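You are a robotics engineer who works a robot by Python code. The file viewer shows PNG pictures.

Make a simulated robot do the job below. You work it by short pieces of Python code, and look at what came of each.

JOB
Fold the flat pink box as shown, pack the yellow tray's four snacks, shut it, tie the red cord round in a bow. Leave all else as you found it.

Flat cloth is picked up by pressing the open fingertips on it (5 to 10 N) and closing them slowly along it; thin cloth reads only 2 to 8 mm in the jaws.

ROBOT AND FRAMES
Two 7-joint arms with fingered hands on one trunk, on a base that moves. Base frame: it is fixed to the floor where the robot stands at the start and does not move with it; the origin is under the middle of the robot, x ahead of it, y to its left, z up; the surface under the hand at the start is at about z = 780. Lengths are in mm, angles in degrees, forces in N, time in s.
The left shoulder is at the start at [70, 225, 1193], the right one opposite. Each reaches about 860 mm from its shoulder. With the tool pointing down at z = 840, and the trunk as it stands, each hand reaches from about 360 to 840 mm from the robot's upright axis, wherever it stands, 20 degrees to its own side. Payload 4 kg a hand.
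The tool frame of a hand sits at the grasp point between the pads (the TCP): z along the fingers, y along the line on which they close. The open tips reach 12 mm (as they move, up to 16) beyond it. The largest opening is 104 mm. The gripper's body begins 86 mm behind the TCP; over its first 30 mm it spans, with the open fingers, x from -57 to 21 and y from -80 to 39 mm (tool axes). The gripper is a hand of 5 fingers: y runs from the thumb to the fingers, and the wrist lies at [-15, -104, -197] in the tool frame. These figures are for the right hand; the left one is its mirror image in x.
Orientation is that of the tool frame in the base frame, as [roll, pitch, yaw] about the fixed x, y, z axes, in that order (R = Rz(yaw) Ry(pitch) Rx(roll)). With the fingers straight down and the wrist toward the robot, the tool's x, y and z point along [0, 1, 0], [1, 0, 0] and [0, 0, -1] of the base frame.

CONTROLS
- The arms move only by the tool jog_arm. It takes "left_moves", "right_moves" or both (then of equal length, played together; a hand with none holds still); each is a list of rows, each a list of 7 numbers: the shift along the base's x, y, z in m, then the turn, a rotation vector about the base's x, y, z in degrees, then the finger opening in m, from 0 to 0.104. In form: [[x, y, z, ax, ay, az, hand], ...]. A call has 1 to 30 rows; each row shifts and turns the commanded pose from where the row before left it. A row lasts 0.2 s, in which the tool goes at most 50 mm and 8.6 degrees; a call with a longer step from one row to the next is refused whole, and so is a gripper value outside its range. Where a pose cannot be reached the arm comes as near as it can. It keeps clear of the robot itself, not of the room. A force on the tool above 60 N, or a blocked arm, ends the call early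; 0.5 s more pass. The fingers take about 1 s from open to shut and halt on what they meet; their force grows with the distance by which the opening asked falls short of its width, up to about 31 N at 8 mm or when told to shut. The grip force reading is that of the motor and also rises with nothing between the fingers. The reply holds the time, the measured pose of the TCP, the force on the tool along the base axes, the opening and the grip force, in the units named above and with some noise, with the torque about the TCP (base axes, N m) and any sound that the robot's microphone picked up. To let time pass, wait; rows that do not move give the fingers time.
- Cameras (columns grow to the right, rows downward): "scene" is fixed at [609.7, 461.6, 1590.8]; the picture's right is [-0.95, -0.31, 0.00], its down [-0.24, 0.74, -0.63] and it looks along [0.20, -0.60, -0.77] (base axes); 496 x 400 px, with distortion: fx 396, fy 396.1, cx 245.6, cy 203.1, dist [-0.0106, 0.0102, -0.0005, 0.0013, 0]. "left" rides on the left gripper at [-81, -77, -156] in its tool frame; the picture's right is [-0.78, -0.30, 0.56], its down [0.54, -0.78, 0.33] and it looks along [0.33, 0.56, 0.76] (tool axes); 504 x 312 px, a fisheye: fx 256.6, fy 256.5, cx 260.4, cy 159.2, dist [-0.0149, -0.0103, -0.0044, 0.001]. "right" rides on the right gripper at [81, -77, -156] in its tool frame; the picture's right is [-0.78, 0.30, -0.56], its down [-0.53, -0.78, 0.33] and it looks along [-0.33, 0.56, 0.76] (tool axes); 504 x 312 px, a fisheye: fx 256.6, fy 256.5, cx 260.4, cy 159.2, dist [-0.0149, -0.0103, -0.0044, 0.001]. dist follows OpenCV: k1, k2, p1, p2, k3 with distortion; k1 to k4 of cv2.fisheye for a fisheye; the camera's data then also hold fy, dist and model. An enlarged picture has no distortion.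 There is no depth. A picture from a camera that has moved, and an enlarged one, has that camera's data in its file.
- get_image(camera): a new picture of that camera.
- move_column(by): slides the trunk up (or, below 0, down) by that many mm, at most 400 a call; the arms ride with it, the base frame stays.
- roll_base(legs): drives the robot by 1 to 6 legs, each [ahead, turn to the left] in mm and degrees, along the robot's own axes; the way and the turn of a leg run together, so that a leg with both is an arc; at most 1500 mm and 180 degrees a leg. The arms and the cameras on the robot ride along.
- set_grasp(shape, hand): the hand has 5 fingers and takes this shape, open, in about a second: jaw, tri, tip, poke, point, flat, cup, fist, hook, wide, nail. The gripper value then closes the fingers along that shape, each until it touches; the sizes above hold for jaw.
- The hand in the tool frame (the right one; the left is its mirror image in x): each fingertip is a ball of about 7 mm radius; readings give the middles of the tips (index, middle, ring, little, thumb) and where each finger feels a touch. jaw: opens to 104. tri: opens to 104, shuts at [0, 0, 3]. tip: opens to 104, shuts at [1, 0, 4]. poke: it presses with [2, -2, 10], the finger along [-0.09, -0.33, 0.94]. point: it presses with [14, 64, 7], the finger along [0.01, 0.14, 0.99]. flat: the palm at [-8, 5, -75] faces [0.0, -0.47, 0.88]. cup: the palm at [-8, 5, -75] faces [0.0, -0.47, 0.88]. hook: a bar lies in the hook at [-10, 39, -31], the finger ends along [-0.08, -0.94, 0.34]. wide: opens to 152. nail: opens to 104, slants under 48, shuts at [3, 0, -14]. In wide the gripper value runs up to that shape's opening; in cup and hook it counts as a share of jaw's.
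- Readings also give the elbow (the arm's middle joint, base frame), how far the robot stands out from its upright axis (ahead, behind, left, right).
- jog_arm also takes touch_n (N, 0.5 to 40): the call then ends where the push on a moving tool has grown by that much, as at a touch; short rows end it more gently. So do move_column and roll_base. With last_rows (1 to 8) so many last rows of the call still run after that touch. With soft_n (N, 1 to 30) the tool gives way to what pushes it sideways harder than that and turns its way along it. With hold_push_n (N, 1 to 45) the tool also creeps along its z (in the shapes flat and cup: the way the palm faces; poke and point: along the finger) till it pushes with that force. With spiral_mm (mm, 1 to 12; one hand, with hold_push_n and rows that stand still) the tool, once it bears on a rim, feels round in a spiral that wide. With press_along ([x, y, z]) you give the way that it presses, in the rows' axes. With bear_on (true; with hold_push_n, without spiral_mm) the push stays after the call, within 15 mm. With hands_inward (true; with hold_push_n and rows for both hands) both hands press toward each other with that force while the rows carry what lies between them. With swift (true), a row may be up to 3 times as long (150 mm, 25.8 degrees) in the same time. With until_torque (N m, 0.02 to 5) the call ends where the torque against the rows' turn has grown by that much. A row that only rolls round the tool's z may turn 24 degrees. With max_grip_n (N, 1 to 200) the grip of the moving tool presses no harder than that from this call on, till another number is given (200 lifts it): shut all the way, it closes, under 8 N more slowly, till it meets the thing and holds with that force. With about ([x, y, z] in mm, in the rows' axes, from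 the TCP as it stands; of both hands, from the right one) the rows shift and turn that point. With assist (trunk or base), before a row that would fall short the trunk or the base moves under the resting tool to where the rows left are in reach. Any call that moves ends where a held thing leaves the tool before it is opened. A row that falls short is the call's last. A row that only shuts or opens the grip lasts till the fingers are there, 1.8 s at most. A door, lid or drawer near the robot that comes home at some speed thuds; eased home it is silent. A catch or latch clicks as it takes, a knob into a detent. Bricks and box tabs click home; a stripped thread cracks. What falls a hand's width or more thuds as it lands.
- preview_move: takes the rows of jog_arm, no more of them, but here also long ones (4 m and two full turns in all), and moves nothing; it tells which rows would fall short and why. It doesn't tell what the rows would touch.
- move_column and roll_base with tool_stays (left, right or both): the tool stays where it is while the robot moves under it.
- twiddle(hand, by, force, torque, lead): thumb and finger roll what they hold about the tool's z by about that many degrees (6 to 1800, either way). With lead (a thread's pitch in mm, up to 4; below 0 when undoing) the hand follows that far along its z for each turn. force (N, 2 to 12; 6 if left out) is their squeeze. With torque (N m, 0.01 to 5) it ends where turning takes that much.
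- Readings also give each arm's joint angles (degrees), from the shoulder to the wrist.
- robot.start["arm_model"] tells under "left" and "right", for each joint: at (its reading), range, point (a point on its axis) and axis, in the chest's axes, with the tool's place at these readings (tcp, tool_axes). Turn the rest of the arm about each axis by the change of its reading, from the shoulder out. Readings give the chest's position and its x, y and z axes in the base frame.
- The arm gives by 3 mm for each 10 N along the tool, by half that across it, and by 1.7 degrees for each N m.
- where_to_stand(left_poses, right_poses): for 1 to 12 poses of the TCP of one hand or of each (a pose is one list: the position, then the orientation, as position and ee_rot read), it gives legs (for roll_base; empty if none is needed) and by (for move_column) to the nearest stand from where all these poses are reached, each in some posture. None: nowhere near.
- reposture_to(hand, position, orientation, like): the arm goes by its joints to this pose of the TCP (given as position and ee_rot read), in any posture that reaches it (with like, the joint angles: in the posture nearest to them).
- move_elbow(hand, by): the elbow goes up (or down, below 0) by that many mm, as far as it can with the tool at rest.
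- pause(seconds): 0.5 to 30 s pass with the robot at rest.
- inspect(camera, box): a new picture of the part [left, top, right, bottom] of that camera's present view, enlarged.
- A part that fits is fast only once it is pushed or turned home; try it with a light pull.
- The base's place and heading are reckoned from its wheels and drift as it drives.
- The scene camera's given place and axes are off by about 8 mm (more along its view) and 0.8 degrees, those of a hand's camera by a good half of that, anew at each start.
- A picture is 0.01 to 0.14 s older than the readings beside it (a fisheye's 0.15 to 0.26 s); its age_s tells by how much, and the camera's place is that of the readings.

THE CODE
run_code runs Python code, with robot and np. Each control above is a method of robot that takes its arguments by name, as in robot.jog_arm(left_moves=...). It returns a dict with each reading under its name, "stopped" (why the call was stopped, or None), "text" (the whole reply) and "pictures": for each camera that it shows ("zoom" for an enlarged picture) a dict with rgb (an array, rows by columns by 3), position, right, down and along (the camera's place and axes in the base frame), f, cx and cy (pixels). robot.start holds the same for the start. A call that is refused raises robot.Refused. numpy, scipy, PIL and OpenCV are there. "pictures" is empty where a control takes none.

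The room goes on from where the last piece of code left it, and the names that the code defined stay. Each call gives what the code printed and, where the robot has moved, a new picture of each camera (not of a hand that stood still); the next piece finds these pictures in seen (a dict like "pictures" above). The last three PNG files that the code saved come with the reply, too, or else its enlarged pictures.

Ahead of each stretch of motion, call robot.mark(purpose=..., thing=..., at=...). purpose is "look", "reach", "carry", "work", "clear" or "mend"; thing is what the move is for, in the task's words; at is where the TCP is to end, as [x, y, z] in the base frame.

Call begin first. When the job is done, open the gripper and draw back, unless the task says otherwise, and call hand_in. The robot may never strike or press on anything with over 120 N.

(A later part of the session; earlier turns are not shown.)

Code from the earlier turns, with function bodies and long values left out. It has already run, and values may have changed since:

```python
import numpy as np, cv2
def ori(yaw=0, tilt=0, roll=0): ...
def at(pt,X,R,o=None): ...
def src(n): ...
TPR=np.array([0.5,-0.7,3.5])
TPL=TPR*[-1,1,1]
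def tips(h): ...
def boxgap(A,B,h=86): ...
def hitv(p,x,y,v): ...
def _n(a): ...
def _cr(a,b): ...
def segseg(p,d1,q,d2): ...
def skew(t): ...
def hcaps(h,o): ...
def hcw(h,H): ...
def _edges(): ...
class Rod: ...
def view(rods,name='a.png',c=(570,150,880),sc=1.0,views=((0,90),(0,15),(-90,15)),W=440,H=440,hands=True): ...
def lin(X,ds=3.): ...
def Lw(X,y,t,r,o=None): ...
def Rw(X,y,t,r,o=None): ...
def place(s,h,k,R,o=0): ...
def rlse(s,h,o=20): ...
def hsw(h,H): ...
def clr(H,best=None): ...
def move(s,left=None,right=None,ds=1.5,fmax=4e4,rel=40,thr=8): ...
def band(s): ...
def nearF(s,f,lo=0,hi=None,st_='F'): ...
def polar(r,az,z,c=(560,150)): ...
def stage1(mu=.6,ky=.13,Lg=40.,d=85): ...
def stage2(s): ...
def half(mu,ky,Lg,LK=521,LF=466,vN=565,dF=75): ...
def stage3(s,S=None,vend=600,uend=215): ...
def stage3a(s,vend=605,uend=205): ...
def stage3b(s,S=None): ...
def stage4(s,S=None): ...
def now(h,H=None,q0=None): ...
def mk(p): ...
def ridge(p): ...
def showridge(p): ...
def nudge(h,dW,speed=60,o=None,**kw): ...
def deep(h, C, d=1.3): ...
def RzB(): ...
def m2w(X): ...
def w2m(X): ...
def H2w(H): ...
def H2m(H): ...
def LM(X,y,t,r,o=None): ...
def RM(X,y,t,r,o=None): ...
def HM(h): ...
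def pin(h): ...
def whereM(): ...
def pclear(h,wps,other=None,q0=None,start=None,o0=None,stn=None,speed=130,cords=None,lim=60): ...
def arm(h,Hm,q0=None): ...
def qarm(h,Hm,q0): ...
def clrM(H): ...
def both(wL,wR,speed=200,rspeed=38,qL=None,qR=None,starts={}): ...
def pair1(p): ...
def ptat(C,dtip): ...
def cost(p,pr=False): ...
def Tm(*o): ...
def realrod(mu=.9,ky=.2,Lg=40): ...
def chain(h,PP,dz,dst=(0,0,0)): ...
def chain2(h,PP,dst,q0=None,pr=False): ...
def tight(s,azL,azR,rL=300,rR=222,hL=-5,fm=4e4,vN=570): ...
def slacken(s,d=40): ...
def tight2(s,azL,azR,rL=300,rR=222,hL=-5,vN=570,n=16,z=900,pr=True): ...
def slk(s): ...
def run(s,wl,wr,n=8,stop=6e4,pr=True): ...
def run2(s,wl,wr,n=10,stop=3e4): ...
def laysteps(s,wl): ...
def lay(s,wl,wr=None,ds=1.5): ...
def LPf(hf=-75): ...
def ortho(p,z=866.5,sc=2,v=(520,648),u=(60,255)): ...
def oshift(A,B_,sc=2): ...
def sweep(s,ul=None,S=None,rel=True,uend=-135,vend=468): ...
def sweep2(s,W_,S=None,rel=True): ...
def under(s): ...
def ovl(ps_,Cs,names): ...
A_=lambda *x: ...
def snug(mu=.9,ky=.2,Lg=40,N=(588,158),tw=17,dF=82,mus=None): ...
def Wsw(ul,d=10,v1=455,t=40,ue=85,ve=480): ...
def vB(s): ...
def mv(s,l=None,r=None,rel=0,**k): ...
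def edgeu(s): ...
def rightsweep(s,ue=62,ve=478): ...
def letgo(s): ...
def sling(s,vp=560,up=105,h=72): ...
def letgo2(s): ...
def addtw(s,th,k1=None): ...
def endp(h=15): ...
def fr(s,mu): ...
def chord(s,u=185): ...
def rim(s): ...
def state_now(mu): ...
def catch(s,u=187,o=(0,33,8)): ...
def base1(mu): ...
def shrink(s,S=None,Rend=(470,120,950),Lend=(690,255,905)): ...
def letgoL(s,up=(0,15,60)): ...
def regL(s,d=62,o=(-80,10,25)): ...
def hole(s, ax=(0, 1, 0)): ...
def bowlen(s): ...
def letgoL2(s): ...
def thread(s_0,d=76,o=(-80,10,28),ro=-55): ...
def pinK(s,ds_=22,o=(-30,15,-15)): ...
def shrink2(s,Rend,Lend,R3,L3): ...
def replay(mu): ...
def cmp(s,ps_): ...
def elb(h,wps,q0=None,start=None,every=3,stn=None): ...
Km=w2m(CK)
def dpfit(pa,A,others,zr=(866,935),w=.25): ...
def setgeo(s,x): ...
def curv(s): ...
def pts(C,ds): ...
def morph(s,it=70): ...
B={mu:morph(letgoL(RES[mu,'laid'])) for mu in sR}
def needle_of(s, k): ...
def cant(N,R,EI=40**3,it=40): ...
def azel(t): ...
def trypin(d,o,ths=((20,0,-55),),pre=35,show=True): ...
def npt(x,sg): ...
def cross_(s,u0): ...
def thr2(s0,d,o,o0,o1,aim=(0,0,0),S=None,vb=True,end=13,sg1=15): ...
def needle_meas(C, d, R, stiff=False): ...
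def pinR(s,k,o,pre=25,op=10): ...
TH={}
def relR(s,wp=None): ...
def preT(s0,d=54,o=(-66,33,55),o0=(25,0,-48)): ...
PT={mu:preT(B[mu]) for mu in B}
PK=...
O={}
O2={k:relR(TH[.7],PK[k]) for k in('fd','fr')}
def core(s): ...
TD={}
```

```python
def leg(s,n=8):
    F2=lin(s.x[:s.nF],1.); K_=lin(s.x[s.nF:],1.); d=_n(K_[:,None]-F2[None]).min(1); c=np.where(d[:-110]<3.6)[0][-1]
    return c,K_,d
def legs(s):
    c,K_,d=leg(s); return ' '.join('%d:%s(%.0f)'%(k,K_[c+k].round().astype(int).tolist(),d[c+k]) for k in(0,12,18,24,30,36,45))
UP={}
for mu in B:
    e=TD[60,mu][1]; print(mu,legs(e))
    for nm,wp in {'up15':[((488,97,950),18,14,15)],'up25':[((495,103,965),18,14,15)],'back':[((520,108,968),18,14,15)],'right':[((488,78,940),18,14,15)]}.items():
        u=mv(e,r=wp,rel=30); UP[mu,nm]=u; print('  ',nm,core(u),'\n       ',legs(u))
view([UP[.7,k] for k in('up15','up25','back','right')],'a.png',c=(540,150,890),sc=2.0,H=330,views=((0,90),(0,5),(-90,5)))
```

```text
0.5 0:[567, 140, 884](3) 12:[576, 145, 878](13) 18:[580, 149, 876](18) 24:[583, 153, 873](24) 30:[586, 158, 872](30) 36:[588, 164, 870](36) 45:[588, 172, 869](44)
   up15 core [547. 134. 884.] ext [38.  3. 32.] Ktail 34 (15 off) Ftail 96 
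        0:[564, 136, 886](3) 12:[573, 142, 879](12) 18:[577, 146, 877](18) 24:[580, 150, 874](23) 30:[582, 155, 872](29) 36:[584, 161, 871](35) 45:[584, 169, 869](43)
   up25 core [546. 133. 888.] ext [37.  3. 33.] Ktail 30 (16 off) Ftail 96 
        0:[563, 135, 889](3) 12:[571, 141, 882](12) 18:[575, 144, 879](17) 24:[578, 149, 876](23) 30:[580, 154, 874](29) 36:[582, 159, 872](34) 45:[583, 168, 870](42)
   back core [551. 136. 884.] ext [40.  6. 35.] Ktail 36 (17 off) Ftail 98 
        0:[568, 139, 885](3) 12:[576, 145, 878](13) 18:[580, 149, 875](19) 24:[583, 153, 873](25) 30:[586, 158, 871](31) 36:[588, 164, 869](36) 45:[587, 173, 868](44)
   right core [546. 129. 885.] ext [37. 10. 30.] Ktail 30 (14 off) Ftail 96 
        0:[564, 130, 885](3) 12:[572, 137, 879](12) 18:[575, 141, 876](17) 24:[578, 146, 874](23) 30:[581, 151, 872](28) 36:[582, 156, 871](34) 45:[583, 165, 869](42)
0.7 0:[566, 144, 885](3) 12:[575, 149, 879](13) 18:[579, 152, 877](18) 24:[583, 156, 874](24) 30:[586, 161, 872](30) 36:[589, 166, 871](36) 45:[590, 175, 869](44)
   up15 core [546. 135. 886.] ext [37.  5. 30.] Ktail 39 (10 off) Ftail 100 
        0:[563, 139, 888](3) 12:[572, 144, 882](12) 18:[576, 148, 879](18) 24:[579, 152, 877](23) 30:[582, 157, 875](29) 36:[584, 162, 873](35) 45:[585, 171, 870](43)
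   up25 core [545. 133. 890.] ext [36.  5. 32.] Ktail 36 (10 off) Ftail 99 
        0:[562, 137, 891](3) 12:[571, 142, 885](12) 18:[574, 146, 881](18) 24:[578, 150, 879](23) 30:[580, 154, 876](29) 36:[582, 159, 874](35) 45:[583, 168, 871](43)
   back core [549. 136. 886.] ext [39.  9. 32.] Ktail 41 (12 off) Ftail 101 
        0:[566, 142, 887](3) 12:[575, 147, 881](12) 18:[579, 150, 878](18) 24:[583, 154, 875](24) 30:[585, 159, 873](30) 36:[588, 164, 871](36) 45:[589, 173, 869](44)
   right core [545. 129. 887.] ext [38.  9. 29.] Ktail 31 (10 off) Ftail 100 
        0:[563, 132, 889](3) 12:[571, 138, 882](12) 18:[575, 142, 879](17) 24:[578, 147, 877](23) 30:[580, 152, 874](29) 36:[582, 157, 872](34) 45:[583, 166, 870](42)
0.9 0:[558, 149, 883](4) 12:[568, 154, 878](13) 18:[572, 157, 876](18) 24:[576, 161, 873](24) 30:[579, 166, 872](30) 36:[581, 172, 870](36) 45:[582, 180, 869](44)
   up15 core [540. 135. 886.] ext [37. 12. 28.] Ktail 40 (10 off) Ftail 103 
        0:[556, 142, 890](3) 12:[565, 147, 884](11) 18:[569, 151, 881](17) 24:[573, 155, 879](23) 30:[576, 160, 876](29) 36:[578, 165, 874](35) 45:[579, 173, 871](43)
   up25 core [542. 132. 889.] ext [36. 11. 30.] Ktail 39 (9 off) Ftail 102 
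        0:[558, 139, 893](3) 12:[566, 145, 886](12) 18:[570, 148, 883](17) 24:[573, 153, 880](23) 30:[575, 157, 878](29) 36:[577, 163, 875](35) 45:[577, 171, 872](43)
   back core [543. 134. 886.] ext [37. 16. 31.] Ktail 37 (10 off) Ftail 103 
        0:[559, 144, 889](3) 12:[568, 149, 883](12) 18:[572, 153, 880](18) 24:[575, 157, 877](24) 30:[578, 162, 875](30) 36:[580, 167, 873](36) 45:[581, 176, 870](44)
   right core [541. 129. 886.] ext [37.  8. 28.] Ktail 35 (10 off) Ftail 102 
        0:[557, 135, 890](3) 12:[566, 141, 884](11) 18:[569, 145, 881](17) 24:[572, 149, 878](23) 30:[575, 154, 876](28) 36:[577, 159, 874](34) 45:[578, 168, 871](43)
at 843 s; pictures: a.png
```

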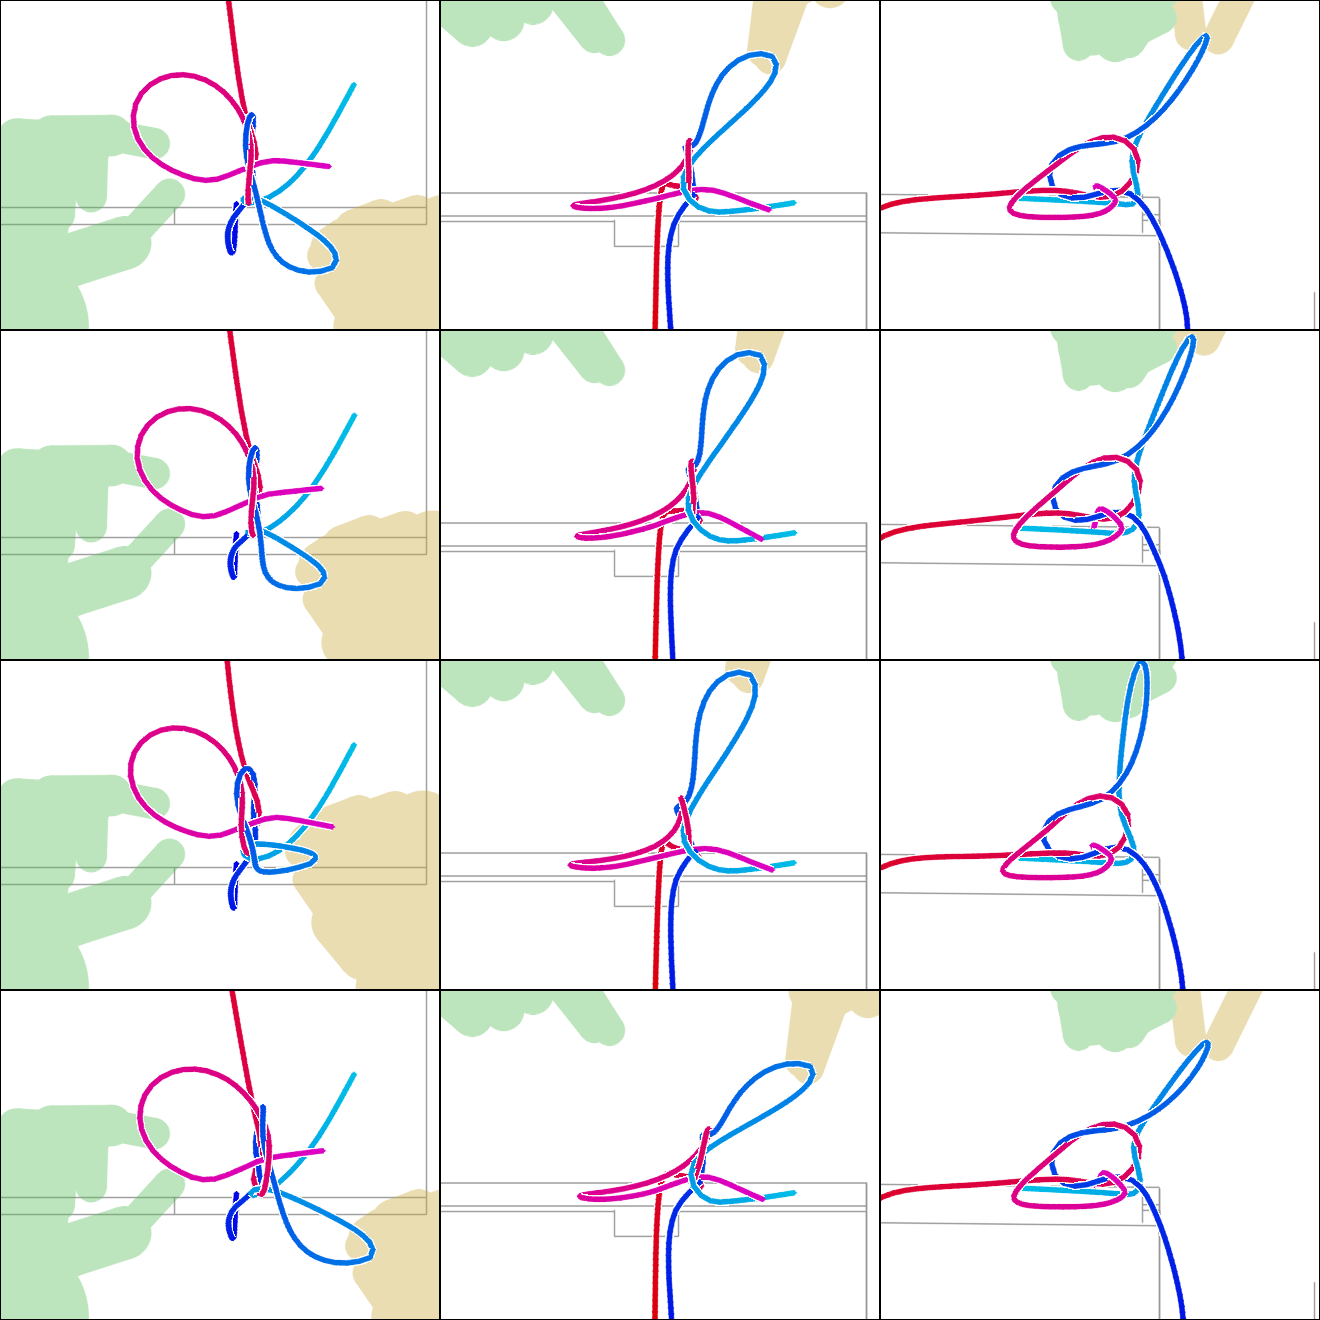

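```python
def cross2(s):
    h=hole(s); return cross_(s,h[3])
def hole(s):
    F2=lin(s.x[:s.nF][::-1],1.); K2=lin(s.x[s.nF:],1.); D=_n(F2[:,None]-K2[None,:len(K2)-100]); i,j=np.where(D<3.4); Q=np.r_[F2[i.min():i.min()+95],K2[j.min():j.min()+95],F2[-125:-85]]; best=(0,0,0,0)
    V,Zz=np.meshgrid(np.arange(515,575),np.arange(872,915)); C=np.c_[V.ravel(),Zz.ravel()]; Dd=Q[None,:,[0,2]]-C[:,None]; r=_n(Dd); m=r.min(1)
    for k in np.argsort(-m):
        a=np.sort(np.arctan2(*Dd[k][r[k]<35].T))
        if len(a)>5 and max(np.diff(a).max(),2*np.pi-a[-1]+a[0])<.5: best=(m[k],*C[k],Q[r[k]<m[k]+5,1].mean()); break
    return np.round(best,1)
RU=[((497,92,962),18,14,15)]
BU={mu:mv(B[mu],r=RU,rel=40) for mu in B}
for mu in B: print(mu,hole(B[mu]),'->',hole(BU[mu]),core(BU[mu]))
for d,o,o0,o1 in [(60,(-66,33,62),(25,0,-48),(18,0,-40)),(68,(-66,33,62),(25,0,-52),(18,0,-38)),(76,(-66,33,62),(25,0,-58),(18,0,-35))]:
  for mu in B:
    c=thr2(BU[mu],d,o,o0,o1,end=9,aim=(0,0,3),vb=mu==.7,sg1=28); e=letgoL2(c); print(d,mu,'pushed',core(c),c.x[-1].round(),'\n    free',core(e),legs(e)); TD[d,mu]=(c,e)
view([TD[d,.7][0] for d in(60,68,76)]+[TD[68,.7][1]],'a.png',c=(540,150,890),sc=2.0,H=330,views=((0,90),(0,5),(-90,5)))
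```

```text
0.5 [ 12.7 547.  882.  135.9] -> [ 12.6 540.  890.  132.3] core [543. 132. 887.] ext [36.  7. 32.] Ktail 109 (82 off) Ftail 94
0.7 [ 11.4 544.  885.  137.2] -> [ 12.  538.  892.  132.2] core [541. 132. 890.] ext [36.  9. 30.] Ktail 109 (82 off) Ftail 98
0.9 [ 10.4 539.  883.  135.6] -> [ 11.  540.  892.  129.9] core [540. 129. 888.] ext [36. 13. 29.] Ktail 109 (84 off) Ftail 102
moved [-0.3  0.6  0.3]
left grab at [472. 206. 829.] tip dir in tool [-0.98 -0.19  0.01]
60 0.5 pushed core [546. 128. 888.] ext [38.  6. 33.] Ktail 48 (9 off) Ftail 96 [532.  83. 882.] 
    free core [546. 126. 887.] ext [37.  7. 34.] Ktail 36 (13 off) Ftail 96 0:[564, 127, 885](3) 12:[571, 134, 879](12) 18:[574, 138, 876](18) 24:[576, 143, 873](24) 30:[578, 148, 871](29) 36:[579, 154, 870](35) 45:[577, 163, 868](42)
moved [-0.3  0.6  0.3]
left grab at [473. 206. 829.] tip dir in tool [-0.98 -0.19  0.01]
 pre [542. 209. 894.] hole [ 12.3 534.  893.  131.7] tip [545. 153. 892.] [-18. -16.] mid [21.  2.] dl [ 0. -0.  4.]
  sg -8 [534. 196. 899.] [ 25.   0. -48.] [-18. -11.] cross None tip [536. 139. 898.] (23.4, 'little') (102.5, 'cam/cam')
  sg 4 [530. 184. 896.] [ 25.   0. -48.] [-18. -11.] cross (4, array([534., 132., 896.])) tip [533. 128. 895.] (20.7, 'little') (92.5, 'cam/cam')
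  sg 16 [527. 173. 893.] [ 25.   0. -48.] [-18. -10.] cross (16, array([534., 132., 896.])) tip [529. 117. 891.] (17.2, 'little') (83.3, 'cam/cam')
  sg 28 [524. 162. 890.] [ 25.   0. -48.] [-5. -3.] cross (28, array([534., 131., 896.])) tip [526. 106. 889.] (14.6, 'little') (74.2, 'cam/cam')
  sg 40 [526. 151. 890.] [ 22.   0. -44.] [17. -0.] cross (40, array([534., 132., 895.])) tip [526.  95. 885.] (16.6, 'thumb') (64.9, 'cam/cam')
  sg 54 [531. 139. 892.] [ 18.   0. -40.] [20. 13.] cross (53, array([534., 131., 896.])) tip [528.  83. 884.] (18.9, 'thumb') (54.4, 'thumb/index')
60 0.7 pushed core [544. 127. 889.] ext [38.  6. 32.] Ktail 46 (11 off) Ftail 99 [528.  83. 884.] 
    free core [544. 127. 890.] ext [37.  4. 32.] Ktail 38 (15 off) Ftail 100 0:[561, 129, 890](3) 12:[569, 135, 883](12) 18:[572, 139, 879](18) 24:[574, 144, 876](23) 30:[576, 149, 874](29) 36:[577, 154, 872](34) 45:[576, 163, 869](42)
moved [-0.2  0.5  0.3]
left grab at [472. 207. 830.] tip dir in tool [-0.98 -0.18 -0.03]
60 0.9 pushed core [541. 129. 891.] ext [37. 11. 30.] Ktail 51 (5 off) Ftail 102 [533.  82. 883.] 
    free core [541. 128. 890.] ext [37.  9. 30.] Ktail 42 (12 off) Ftail 102 0:[558, 133, 892](3) 12:[566, 138, 885](12) 18:[570, 142, 882](17) 24:[573, 146, 879](23) 30:[575, 151, 876](29) 36:[577, 156, 874](35) 45:[576, 164, 871](43)
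moved [-0.2  0.5  0.3]
left grab at [475. 206. 834.] tip dir in tool [-0.96 -0.22 -0.19]
68 0.5 pushed core [546. 129. 888.] ext [37.  5. 33.] Ktail 55 (8 off) Ftail 95 [538.  80. 874.] 
    free core [545. 126. 887.] ext [37.  8. 34.] Ktail 41 (13 off) Ftail 96 0:[563, 128, 885](4) 12:[570, 135, 878](13) 18:[573, 140, 875](18) 24:[575, 145, 873](24) 30:[576, 150, 871](29) 36:[576, 156, 870](35) 45:[574, 165, 868](41)
moved [-0.2  0.6  0.3]
left grab at [476. 205. 834.] tip dir in tool [-0.96 -0.21 -0.19]
 pre [538. 213. 896.] hole [ 12.3 540.  892.  132.5] tip [544. 153. 893.] [-17. -21.] mid [22. -5.] dl [ 0. -1.  5.]
  sg -8 [536. 199. 900.] [ 25.   0. -52.] [-17. -15.] cross None tip [542. 140. 897.] (20.2, 'little') (115.4, 'cam/cam')
  sg 4 [533. 188. 896.] [ 25.   0. -52.] [-17. -15.] cross (4, array([540., 132., 895.])) tip [539. 129. 893.] (16.6, 'little') (105.9, 'cam/cam')
  sg 16 [530. 177. 892.] [ 25.   0. -52.] [-16. -14.] cross (16, array([540., 132., 895.])) tip [535. 118. 889.] (12.1, 'little') (97.2, 'cam/cam')
  sg 28 [527. 166. 888.] [ 25.   0. -52.] [-4. -8.] cross (28, array([540., 132., 894.])) tip [533. 107. 885.] (8.4, 'little') (88.8, 'cam/cam')
  sg 40 [530. 156. 888.] [ 22.   0. -47.] [20. -8.] cross (40, array([540., 132., 894.])) tip [533.  97. 880.] (13.8, 'little') (75.0, 'cam/cam')
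  sg 52 [535. 146. 889.] [ 20.   0. -41.] [23.  2.] cross (52, array([540., 132., 895.])) tip [536.  87. 876.] (15.4, 'thumb') (61.9, 'thumb/index')
  sg 59 [538. 139. 890.] [ 18.   0. -38.] [21. 17.] cross (59, array([540., 132., 895.])) tip [538.  81. 875.] (16.8, 'thumb') (52.8, 'thumb/index')
68 0.7 pushed core [544. 131. 891.] ext [37.  5. 31.] Ktail 57 (5 off) Ftail 99 [538.  81. 875.] 
    free core [544. 129. 890.] ext [37.  4. 32.] Ktail 50 (12 off) Ftail 99 0:[561, 132, 891](3) 12:[569, 138, 884](12) 18:[572, 141, 881](18) 24:[575, 146, 878](23) 30:[577, 151, 875](29) 36:[578, 156, 873](34) 45:[577, 165, 870](42)
moved [-0.1  0.5  0.2]
left grab at [475. 207. 835.] tip dir in tool [-0.95 -0.22 -0.22]
68 0.9 pushed core [541. 129. 891.] ext [36. 11. 30.] Ktail 57 (5 off) Ftail 102 [538.  80. 875.] 
    free core [541. 128. 891.] ext [37.  9. 31.] Ktail 52 (12 off) Ftail 102 0:[558, 134, 892](3) 12:[566, 139, 885](12) 18:[569, 143, 882](18) 24:[572, 148, 879](24) 30:[574, 153, 876](29) 36:[575, 158, 874](35) 45:[573, 166, 871](43)
moved [-0.2  0.5  0.3]
left grab at [479. 206. 839.] tip dir in tool [-0.92 -0.21 -0.32]
   close {'lbox': (-0.4, 'little')}
   close {'lbox': (0.7, 'little')}
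76 0.5 pushed core [546. 126. 887.] ext [38.  8. 34.] Ktail 55 (11 off) Ftail 96 [535.  78. 868.] 
    free core [546. 126. 887.] ext [37.  8. 35.] Ktail 47 (15 off) Ftail 97 0:[563, 127, 885](3) 12:[569, 134, 878](12) 18:[571, 139, 875](17) 24:[573, 144, 873](23) 30:[573, 150, 871](28) 36:[572, 156, 869](33) 45:[569, 164, 868](40)
moved [-0.2  0.5  0.3]
left grab at [479. 205. 839.] tip dir in tool [-0.93 -0.2  -0.32]
 pre [539. 214. 898.] hole [ 12.5 542.  892.  132.7] tip [544. 153. 894.] [-19. -26.] mid [ 21. -11.] dl [ 0. -1.  5.]
  sg -8 [539. 201. 902.] [ 25.   0. -58.] [-19. -20.] cross None tip [544. 140. 898.] (15.3, 'little') (124.0, 'thumb/index')
  sg 4 [535. 191. 897.] [ 25.   0. -58.] [-19. -20.] cross (4, array([542., 133., 895.])) tip [541. 129. 893.] (10.6, 'little') (114.9, 'thumb/index')
  sg 16 [532. 180. 891.] [ 25.   0. -58.] [-18. -19.] cross (16, array([542., 132., 894.])) tip [537. 119. 887.] (4.9, 'little') (106.7, 'thumb/index')
   close {'lbox': (-0.1, 'little')}
  sg 28 [529. 169. 886.] [ 25.   0. -58.] [ -5. -14.] cross (28, array([542., 132., 894.])) tip [534. 108. 882.] (-0.1, 'little') (98.4, 'thumb/index')
   close {'lbox': (1.0, 'little')}
  sg 40 [531. 160. 886.] [ 23.   0. -51.] [ 20. -15.] cross (40, array([542., 133., 894.])) tip [535.  99. 875.] (7.7, 'little') (83.8, 'thumb/index')
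  sg 52 [535. 150. 886.] [ 21.   0. -43.] [24. -7.] cross (52, array([542., 133., 894.])) tip [538.  90. 869.] (13.2, 'thumb') (68.2, 'thumb/index')
  sg 65 [540. 139. 889.] [ 18.   0. -35.] [18. 23.] cross (65, array([542., 132., 895.])) tip [540.  79. 868.] (16.0, 'thumb') (45.2, 'cam/thumb')
76 0.7 pushed core [544. 131. 891.] ext [37.  5. 31.] Ktail 64 (5 off) Ftail 99 [540.  79. 868.] 
    free core [543. 129. 890.] ext [37.  4. 32.] Ktail 56 (12 off) Ftail 99 0:[561, 132, 891](3) 12:[569, 137, 884](12) 18:[573, 141, 880](18) 24:[575, 145, 877](23) 30:[577, 150, 875](29) 36:[578, 156, 872](34) 45:[576, 164, 870](41)
moved [-0.1  0.4  0.2]
left grab at [479. 206. 840.] tip dir in tool [-0.91 -0.23 -0.35]
   close {'lbox': (-1.3, 'little')}
   close {'lbox': (-0.1, 'little')}
76 0.9 pushed core [541. 130. 891.] ext [36. 11. 30.] Ktail 64 (5 off) Ftail 102 [540.  78. 868.] 
    free core [541. 128. 891.] ext [37.  9. 31.] Ktail 57 (11 off) Ftail 102 0:[558, 134, 892](3) 12:[566, 139, 885](12) 18:[569, 143, 882](18) 24:[572, 148, 879](23) 30:[573, 153, 876](29) 36:[574, 158, 874](35) 45:[571, 166, 871](42)
at 843 s; pictures: a.png
```

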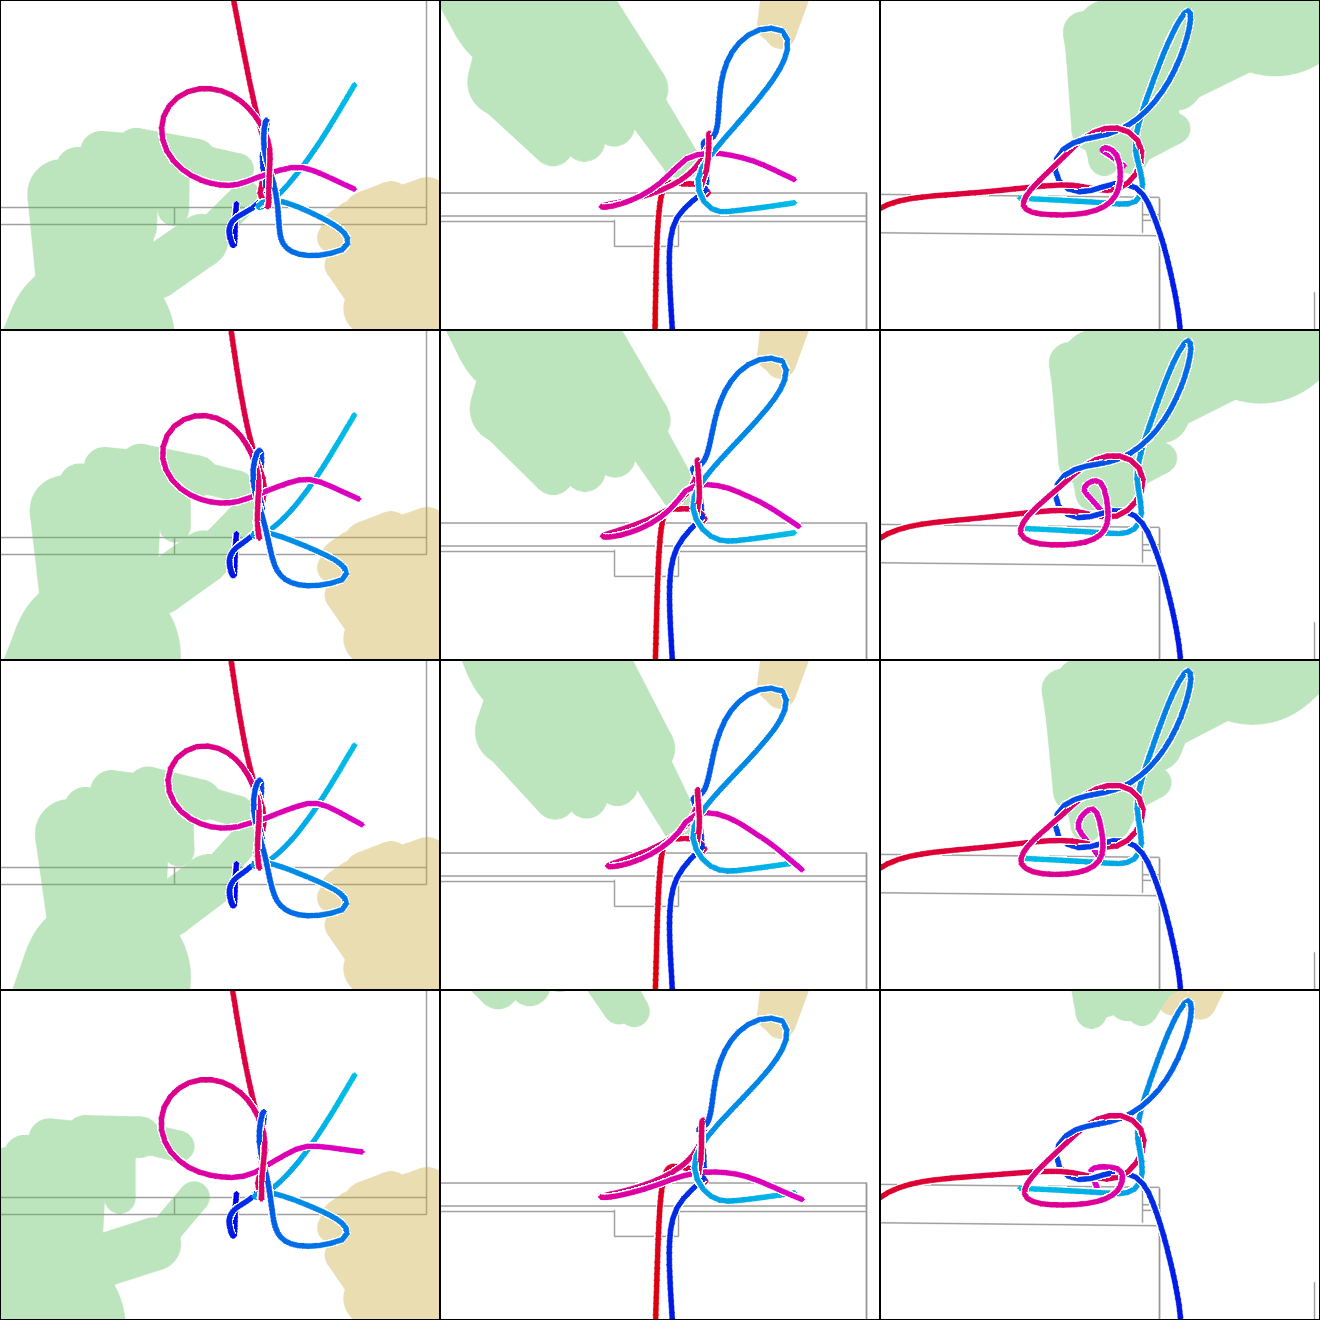

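```python
src('move')
def pinK2(s,ds_=22,o=(-40,12,-10),op=8):
    s=s.cp(); c,K_,d=leg(s); k=s.nF+int((c+ds_)/6); R=ori(*o); X=(s.x[k]+s.x[k+1])/2
    s.H['left']=at(TPL,X-R[:,2]*30,R,op); s.move(left=[at(TPL,X,R,op)],rel=5,ds=1.5); print('moved',((s.x[k]+s.x[k+1])/2-X).round(1),clrM(s.H)); place(s,'left',k,R); s.relax(10); return s,X
for mu in B:
    c=thr2(BU[mu],72,(-66,33,62),(25,0,-55),(18,0,-36),end=9,aim=(0,0,3),vb=False,sg1=28); e=letgoL2(c); TD[72,mu]=(c,e)
    g,X=pinK2(e); TD['g',mu]=g; print(mu,core(g),slk(g))
view([TD['g',mu] for mu in B],'a.png',c=(555,145,885),sc=3.0,H=330,views=((0,90),(0,5),(-90,5)))
```

```text
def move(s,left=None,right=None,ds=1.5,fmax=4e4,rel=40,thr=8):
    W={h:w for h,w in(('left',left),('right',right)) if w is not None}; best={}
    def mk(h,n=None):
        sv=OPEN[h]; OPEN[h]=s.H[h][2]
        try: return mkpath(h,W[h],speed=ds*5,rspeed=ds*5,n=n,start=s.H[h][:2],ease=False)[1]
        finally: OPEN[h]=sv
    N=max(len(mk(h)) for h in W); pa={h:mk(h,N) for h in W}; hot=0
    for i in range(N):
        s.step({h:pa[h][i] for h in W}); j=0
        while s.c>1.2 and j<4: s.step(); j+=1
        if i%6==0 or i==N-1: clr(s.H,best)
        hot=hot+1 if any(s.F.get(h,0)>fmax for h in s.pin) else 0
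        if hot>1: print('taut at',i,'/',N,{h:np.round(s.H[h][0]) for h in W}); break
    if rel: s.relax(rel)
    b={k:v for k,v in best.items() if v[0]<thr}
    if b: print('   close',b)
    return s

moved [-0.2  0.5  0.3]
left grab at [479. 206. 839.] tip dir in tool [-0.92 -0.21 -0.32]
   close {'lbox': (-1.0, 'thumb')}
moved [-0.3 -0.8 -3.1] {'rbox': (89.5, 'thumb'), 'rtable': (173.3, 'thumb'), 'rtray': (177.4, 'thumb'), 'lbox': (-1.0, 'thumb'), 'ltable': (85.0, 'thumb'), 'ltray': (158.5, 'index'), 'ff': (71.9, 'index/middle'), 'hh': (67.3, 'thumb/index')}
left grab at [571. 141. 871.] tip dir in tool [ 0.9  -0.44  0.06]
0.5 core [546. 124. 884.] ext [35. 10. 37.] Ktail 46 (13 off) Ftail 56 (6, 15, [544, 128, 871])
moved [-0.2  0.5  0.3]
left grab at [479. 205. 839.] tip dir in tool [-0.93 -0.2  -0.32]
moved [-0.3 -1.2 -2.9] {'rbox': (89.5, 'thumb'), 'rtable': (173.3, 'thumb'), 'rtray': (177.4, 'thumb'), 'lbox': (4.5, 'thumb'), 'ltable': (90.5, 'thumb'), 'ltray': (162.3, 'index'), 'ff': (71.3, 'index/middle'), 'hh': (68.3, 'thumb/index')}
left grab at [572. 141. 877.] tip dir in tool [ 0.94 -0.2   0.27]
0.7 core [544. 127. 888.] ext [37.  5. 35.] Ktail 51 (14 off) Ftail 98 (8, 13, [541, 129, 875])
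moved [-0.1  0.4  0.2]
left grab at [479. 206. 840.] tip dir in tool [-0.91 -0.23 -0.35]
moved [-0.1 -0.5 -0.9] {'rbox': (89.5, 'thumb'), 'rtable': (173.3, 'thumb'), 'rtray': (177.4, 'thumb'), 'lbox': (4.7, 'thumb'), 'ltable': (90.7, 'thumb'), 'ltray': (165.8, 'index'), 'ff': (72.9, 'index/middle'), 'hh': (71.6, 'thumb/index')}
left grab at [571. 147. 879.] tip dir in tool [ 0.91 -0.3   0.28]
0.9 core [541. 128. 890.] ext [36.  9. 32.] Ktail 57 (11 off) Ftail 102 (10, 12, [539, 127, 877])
at 843 s; pictures: a.png
```

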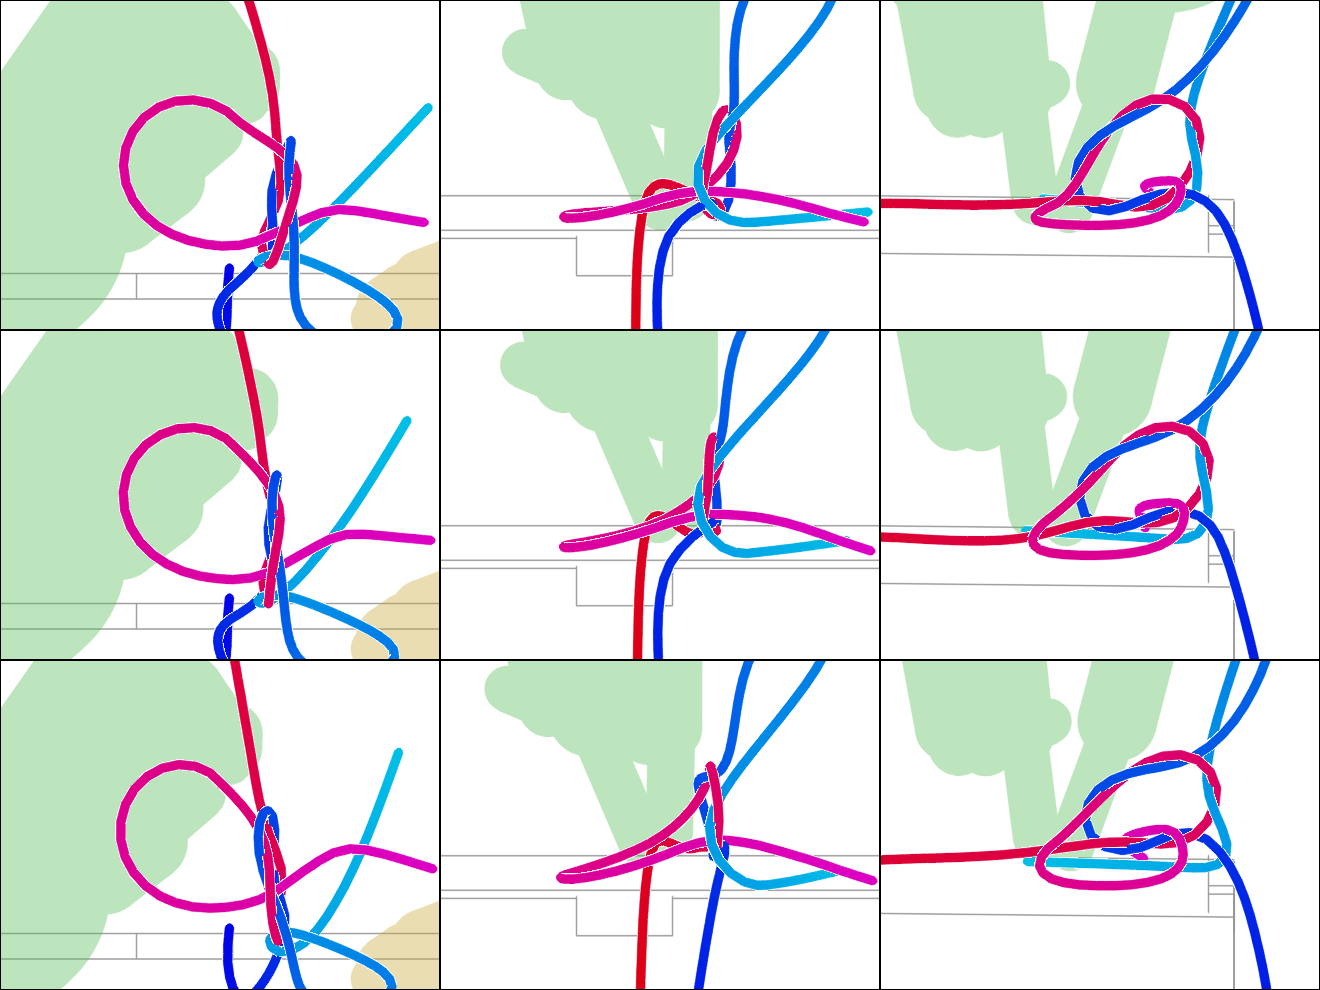

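```python
src('band') 
def Hc_(s,h):
    P,R,_=s.H[h]; return P+R@(TPL if h=='left' else TPR)
def tight(g,L1,R1,L2,R2,fm=2.5e4,S=None):
    s=mv(g,l=[L1],r=[R1],rel=10,fmax=fm)
    if S is not None: S.append(s)
    print('    mid',core(s),slk(s),{h:round(f) for h,f in s.F.items()})
    s=mv(s,l=[L2],r=[R2],rel=10,fmax=fm,ds=1.0); print('    end',core(s),slk(s),bowlen(s),Hc_(s,'left').round(),Hc_(s,'right').round())
    if S is not None: S.append(s)
    return s
for mu in B: TD['g',mu]=pinK2(TD[72,mu][1],20,(-40,20,-10),6)[0]
ST_={'diag':(((590,170,893),-25,15,-10),((470,95,935),18,14,15),((635,235,900),-15,15,-12),((410,40,925),18,14,15)),
     'lineV':(((598,160,890),-25,15,-10),((460,120,925),10,14,15),((670,195,895),-15,15,-12),((385,90,905),10,14,15)),
     'lineU':(((575,178,893),-10,15,-10),((495,80,935),18,14,15),((600,255,900),15,15,-12),((470,0,925),18,14,15))}
E={}
for k,a in ST_.items():
    for mu in B: print(k,mu); E[k,mu]=tight(TD['g',mu],*a)
view([E[k,.7] for k in ST_],'a.png',c=(545,145,885),sc=1.8,H=400,views=((0,90),(0,5),(-90,5)))
```

```text
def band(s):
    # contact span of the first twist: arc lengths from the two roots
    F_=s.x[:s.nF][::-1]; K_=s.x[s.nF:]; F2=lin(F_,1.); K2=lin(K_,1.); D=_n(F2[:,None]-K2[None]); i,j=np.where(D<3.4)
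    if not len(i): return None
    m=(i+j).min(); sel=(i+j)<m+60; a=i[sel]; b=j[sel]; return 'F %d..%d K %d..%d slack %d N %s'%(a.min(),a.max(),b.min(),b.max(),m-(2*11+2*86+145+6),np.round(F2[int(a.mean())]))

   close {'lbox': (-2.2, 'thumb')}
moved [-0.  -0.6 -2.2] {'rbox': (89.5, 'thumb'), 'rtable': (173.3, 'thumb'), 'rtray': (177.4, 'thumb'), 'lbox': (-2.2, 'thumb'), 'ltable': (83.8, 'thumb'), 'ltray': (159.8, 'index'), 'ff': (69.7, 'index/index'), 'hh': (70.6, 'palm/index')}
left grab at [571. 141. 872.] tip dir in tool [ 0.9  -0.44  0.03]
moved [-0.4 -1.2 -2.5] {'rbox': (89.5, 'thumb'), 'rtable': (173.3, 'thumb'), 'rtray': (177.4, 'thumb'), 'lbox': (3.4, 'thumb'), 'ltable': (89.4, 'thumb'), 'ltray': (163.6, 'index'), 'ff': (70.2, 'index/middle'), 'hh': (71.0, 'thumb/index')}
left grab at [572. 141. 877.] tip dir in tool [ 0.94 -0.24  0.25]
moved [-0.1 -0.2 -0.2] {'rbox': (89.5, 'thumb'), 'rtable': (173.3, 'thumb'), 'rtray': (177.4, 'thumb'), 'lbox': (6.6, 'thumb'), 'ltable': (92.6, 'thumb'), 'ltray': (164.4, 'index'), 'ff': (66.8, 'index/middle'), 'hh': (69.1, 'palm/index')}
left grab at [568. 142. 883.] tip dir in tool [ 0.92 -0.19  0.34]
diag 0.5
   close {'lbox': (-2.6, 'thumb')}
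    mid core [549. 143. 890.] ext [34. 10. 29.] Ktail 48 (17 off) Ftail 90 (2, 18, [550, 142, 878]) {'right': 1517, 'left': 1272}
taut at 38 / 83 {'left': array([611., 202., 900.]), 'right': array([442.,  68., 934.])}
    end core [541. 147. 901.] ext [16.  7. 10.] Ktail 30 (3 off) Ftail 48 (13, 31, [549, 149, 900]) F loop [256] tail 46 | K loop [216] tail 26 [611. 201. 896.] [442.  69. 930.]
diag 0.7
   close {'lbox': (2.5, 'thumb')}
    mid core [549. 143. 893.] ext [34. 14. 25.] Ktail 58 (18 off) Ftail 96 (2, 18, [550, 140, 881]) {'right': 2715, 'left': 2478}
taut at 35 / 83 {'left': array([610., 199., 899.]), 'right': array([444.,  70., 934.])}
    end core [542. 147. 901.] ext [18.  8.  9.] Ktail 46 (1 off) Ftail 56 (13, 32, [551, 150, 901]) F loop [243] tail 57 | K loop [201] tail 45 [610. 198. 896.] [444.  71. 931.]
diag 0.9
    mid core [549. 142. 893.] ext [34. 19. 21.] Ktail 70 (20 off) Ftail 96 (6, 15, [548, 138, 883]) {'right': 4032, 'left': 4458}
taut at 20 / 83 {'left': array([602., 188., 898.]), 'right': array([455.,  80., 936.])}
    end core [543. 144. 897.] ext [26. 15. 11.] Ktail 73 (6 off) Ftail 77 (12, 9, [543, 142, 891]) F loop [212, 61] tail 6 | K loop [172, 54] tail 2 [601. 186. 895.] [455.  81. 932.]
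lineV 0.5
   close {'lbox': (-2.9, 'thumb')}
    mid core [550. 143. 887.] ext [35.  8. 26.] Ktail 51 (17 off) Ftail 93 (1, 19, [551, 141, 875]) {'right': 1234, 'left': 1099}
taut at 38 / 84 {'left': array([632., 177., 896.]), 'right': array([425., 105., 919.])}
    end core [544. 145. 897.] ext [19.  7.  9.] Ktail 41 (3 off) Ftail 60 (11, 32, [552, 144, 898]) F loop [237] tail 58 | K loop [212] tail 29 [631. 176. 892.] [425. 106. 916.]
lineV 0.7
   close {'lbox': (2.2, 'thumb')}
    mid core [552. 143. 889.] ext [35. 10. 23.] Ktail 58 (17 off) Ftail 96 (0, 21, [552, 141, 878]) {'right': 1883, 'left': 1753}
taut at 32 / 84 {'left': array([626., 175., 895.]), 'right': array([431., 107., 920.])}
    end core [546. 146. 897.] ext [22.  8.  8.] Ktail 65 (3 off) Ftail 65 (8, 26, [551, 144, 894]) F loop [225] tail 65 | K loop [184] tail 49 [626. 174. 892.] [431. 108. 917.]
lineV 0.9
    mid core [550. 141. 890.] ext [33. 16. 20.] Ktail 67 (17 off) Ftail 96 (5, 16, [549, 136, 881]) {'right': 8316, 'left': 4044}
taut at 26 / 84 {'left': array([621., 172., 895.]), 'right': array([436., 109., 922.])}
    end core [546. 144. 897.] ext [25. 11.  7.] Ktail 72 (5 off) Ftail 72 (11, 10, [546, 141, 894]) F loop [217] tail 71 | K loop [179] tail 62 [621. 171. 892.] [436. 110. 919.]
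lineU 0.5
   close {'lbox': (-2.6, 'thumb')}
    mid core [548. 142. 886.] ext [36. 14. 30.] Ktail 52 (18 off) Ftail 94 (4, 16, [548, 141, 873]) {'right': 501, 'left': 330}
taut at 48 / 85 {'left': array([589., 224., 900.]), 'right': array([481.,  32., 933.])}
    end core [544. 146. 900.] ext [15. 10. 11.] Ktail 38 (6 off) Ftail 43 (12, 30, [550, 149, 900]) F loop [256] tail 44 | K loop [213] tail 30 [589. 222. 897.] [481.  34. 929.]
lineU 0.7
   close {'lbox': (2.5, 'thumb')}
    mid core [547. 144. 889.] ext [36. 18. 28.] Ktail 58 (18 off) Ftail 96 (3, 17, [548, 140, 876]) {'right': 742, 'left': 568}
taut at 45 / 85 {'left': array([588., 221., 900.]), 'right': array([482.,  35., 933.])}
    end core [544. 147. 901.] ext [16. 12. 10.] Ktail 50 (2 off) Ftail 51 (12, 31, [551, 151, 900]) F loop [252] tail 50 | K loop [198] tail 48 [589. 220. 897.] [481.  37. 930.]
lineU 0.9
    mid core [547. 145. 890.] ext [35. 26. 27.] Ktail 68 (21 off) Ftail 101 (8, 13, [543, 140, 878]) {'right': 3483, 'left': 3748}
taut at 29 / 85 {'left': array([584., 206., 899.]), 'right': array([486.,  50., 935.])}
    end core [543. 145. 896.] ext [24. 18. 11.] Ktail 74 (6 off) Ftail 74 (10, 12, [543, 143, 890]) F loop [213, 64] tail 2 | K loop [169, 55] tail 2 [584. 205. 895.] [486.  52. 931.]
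at 843 s; pictures: a.png
```

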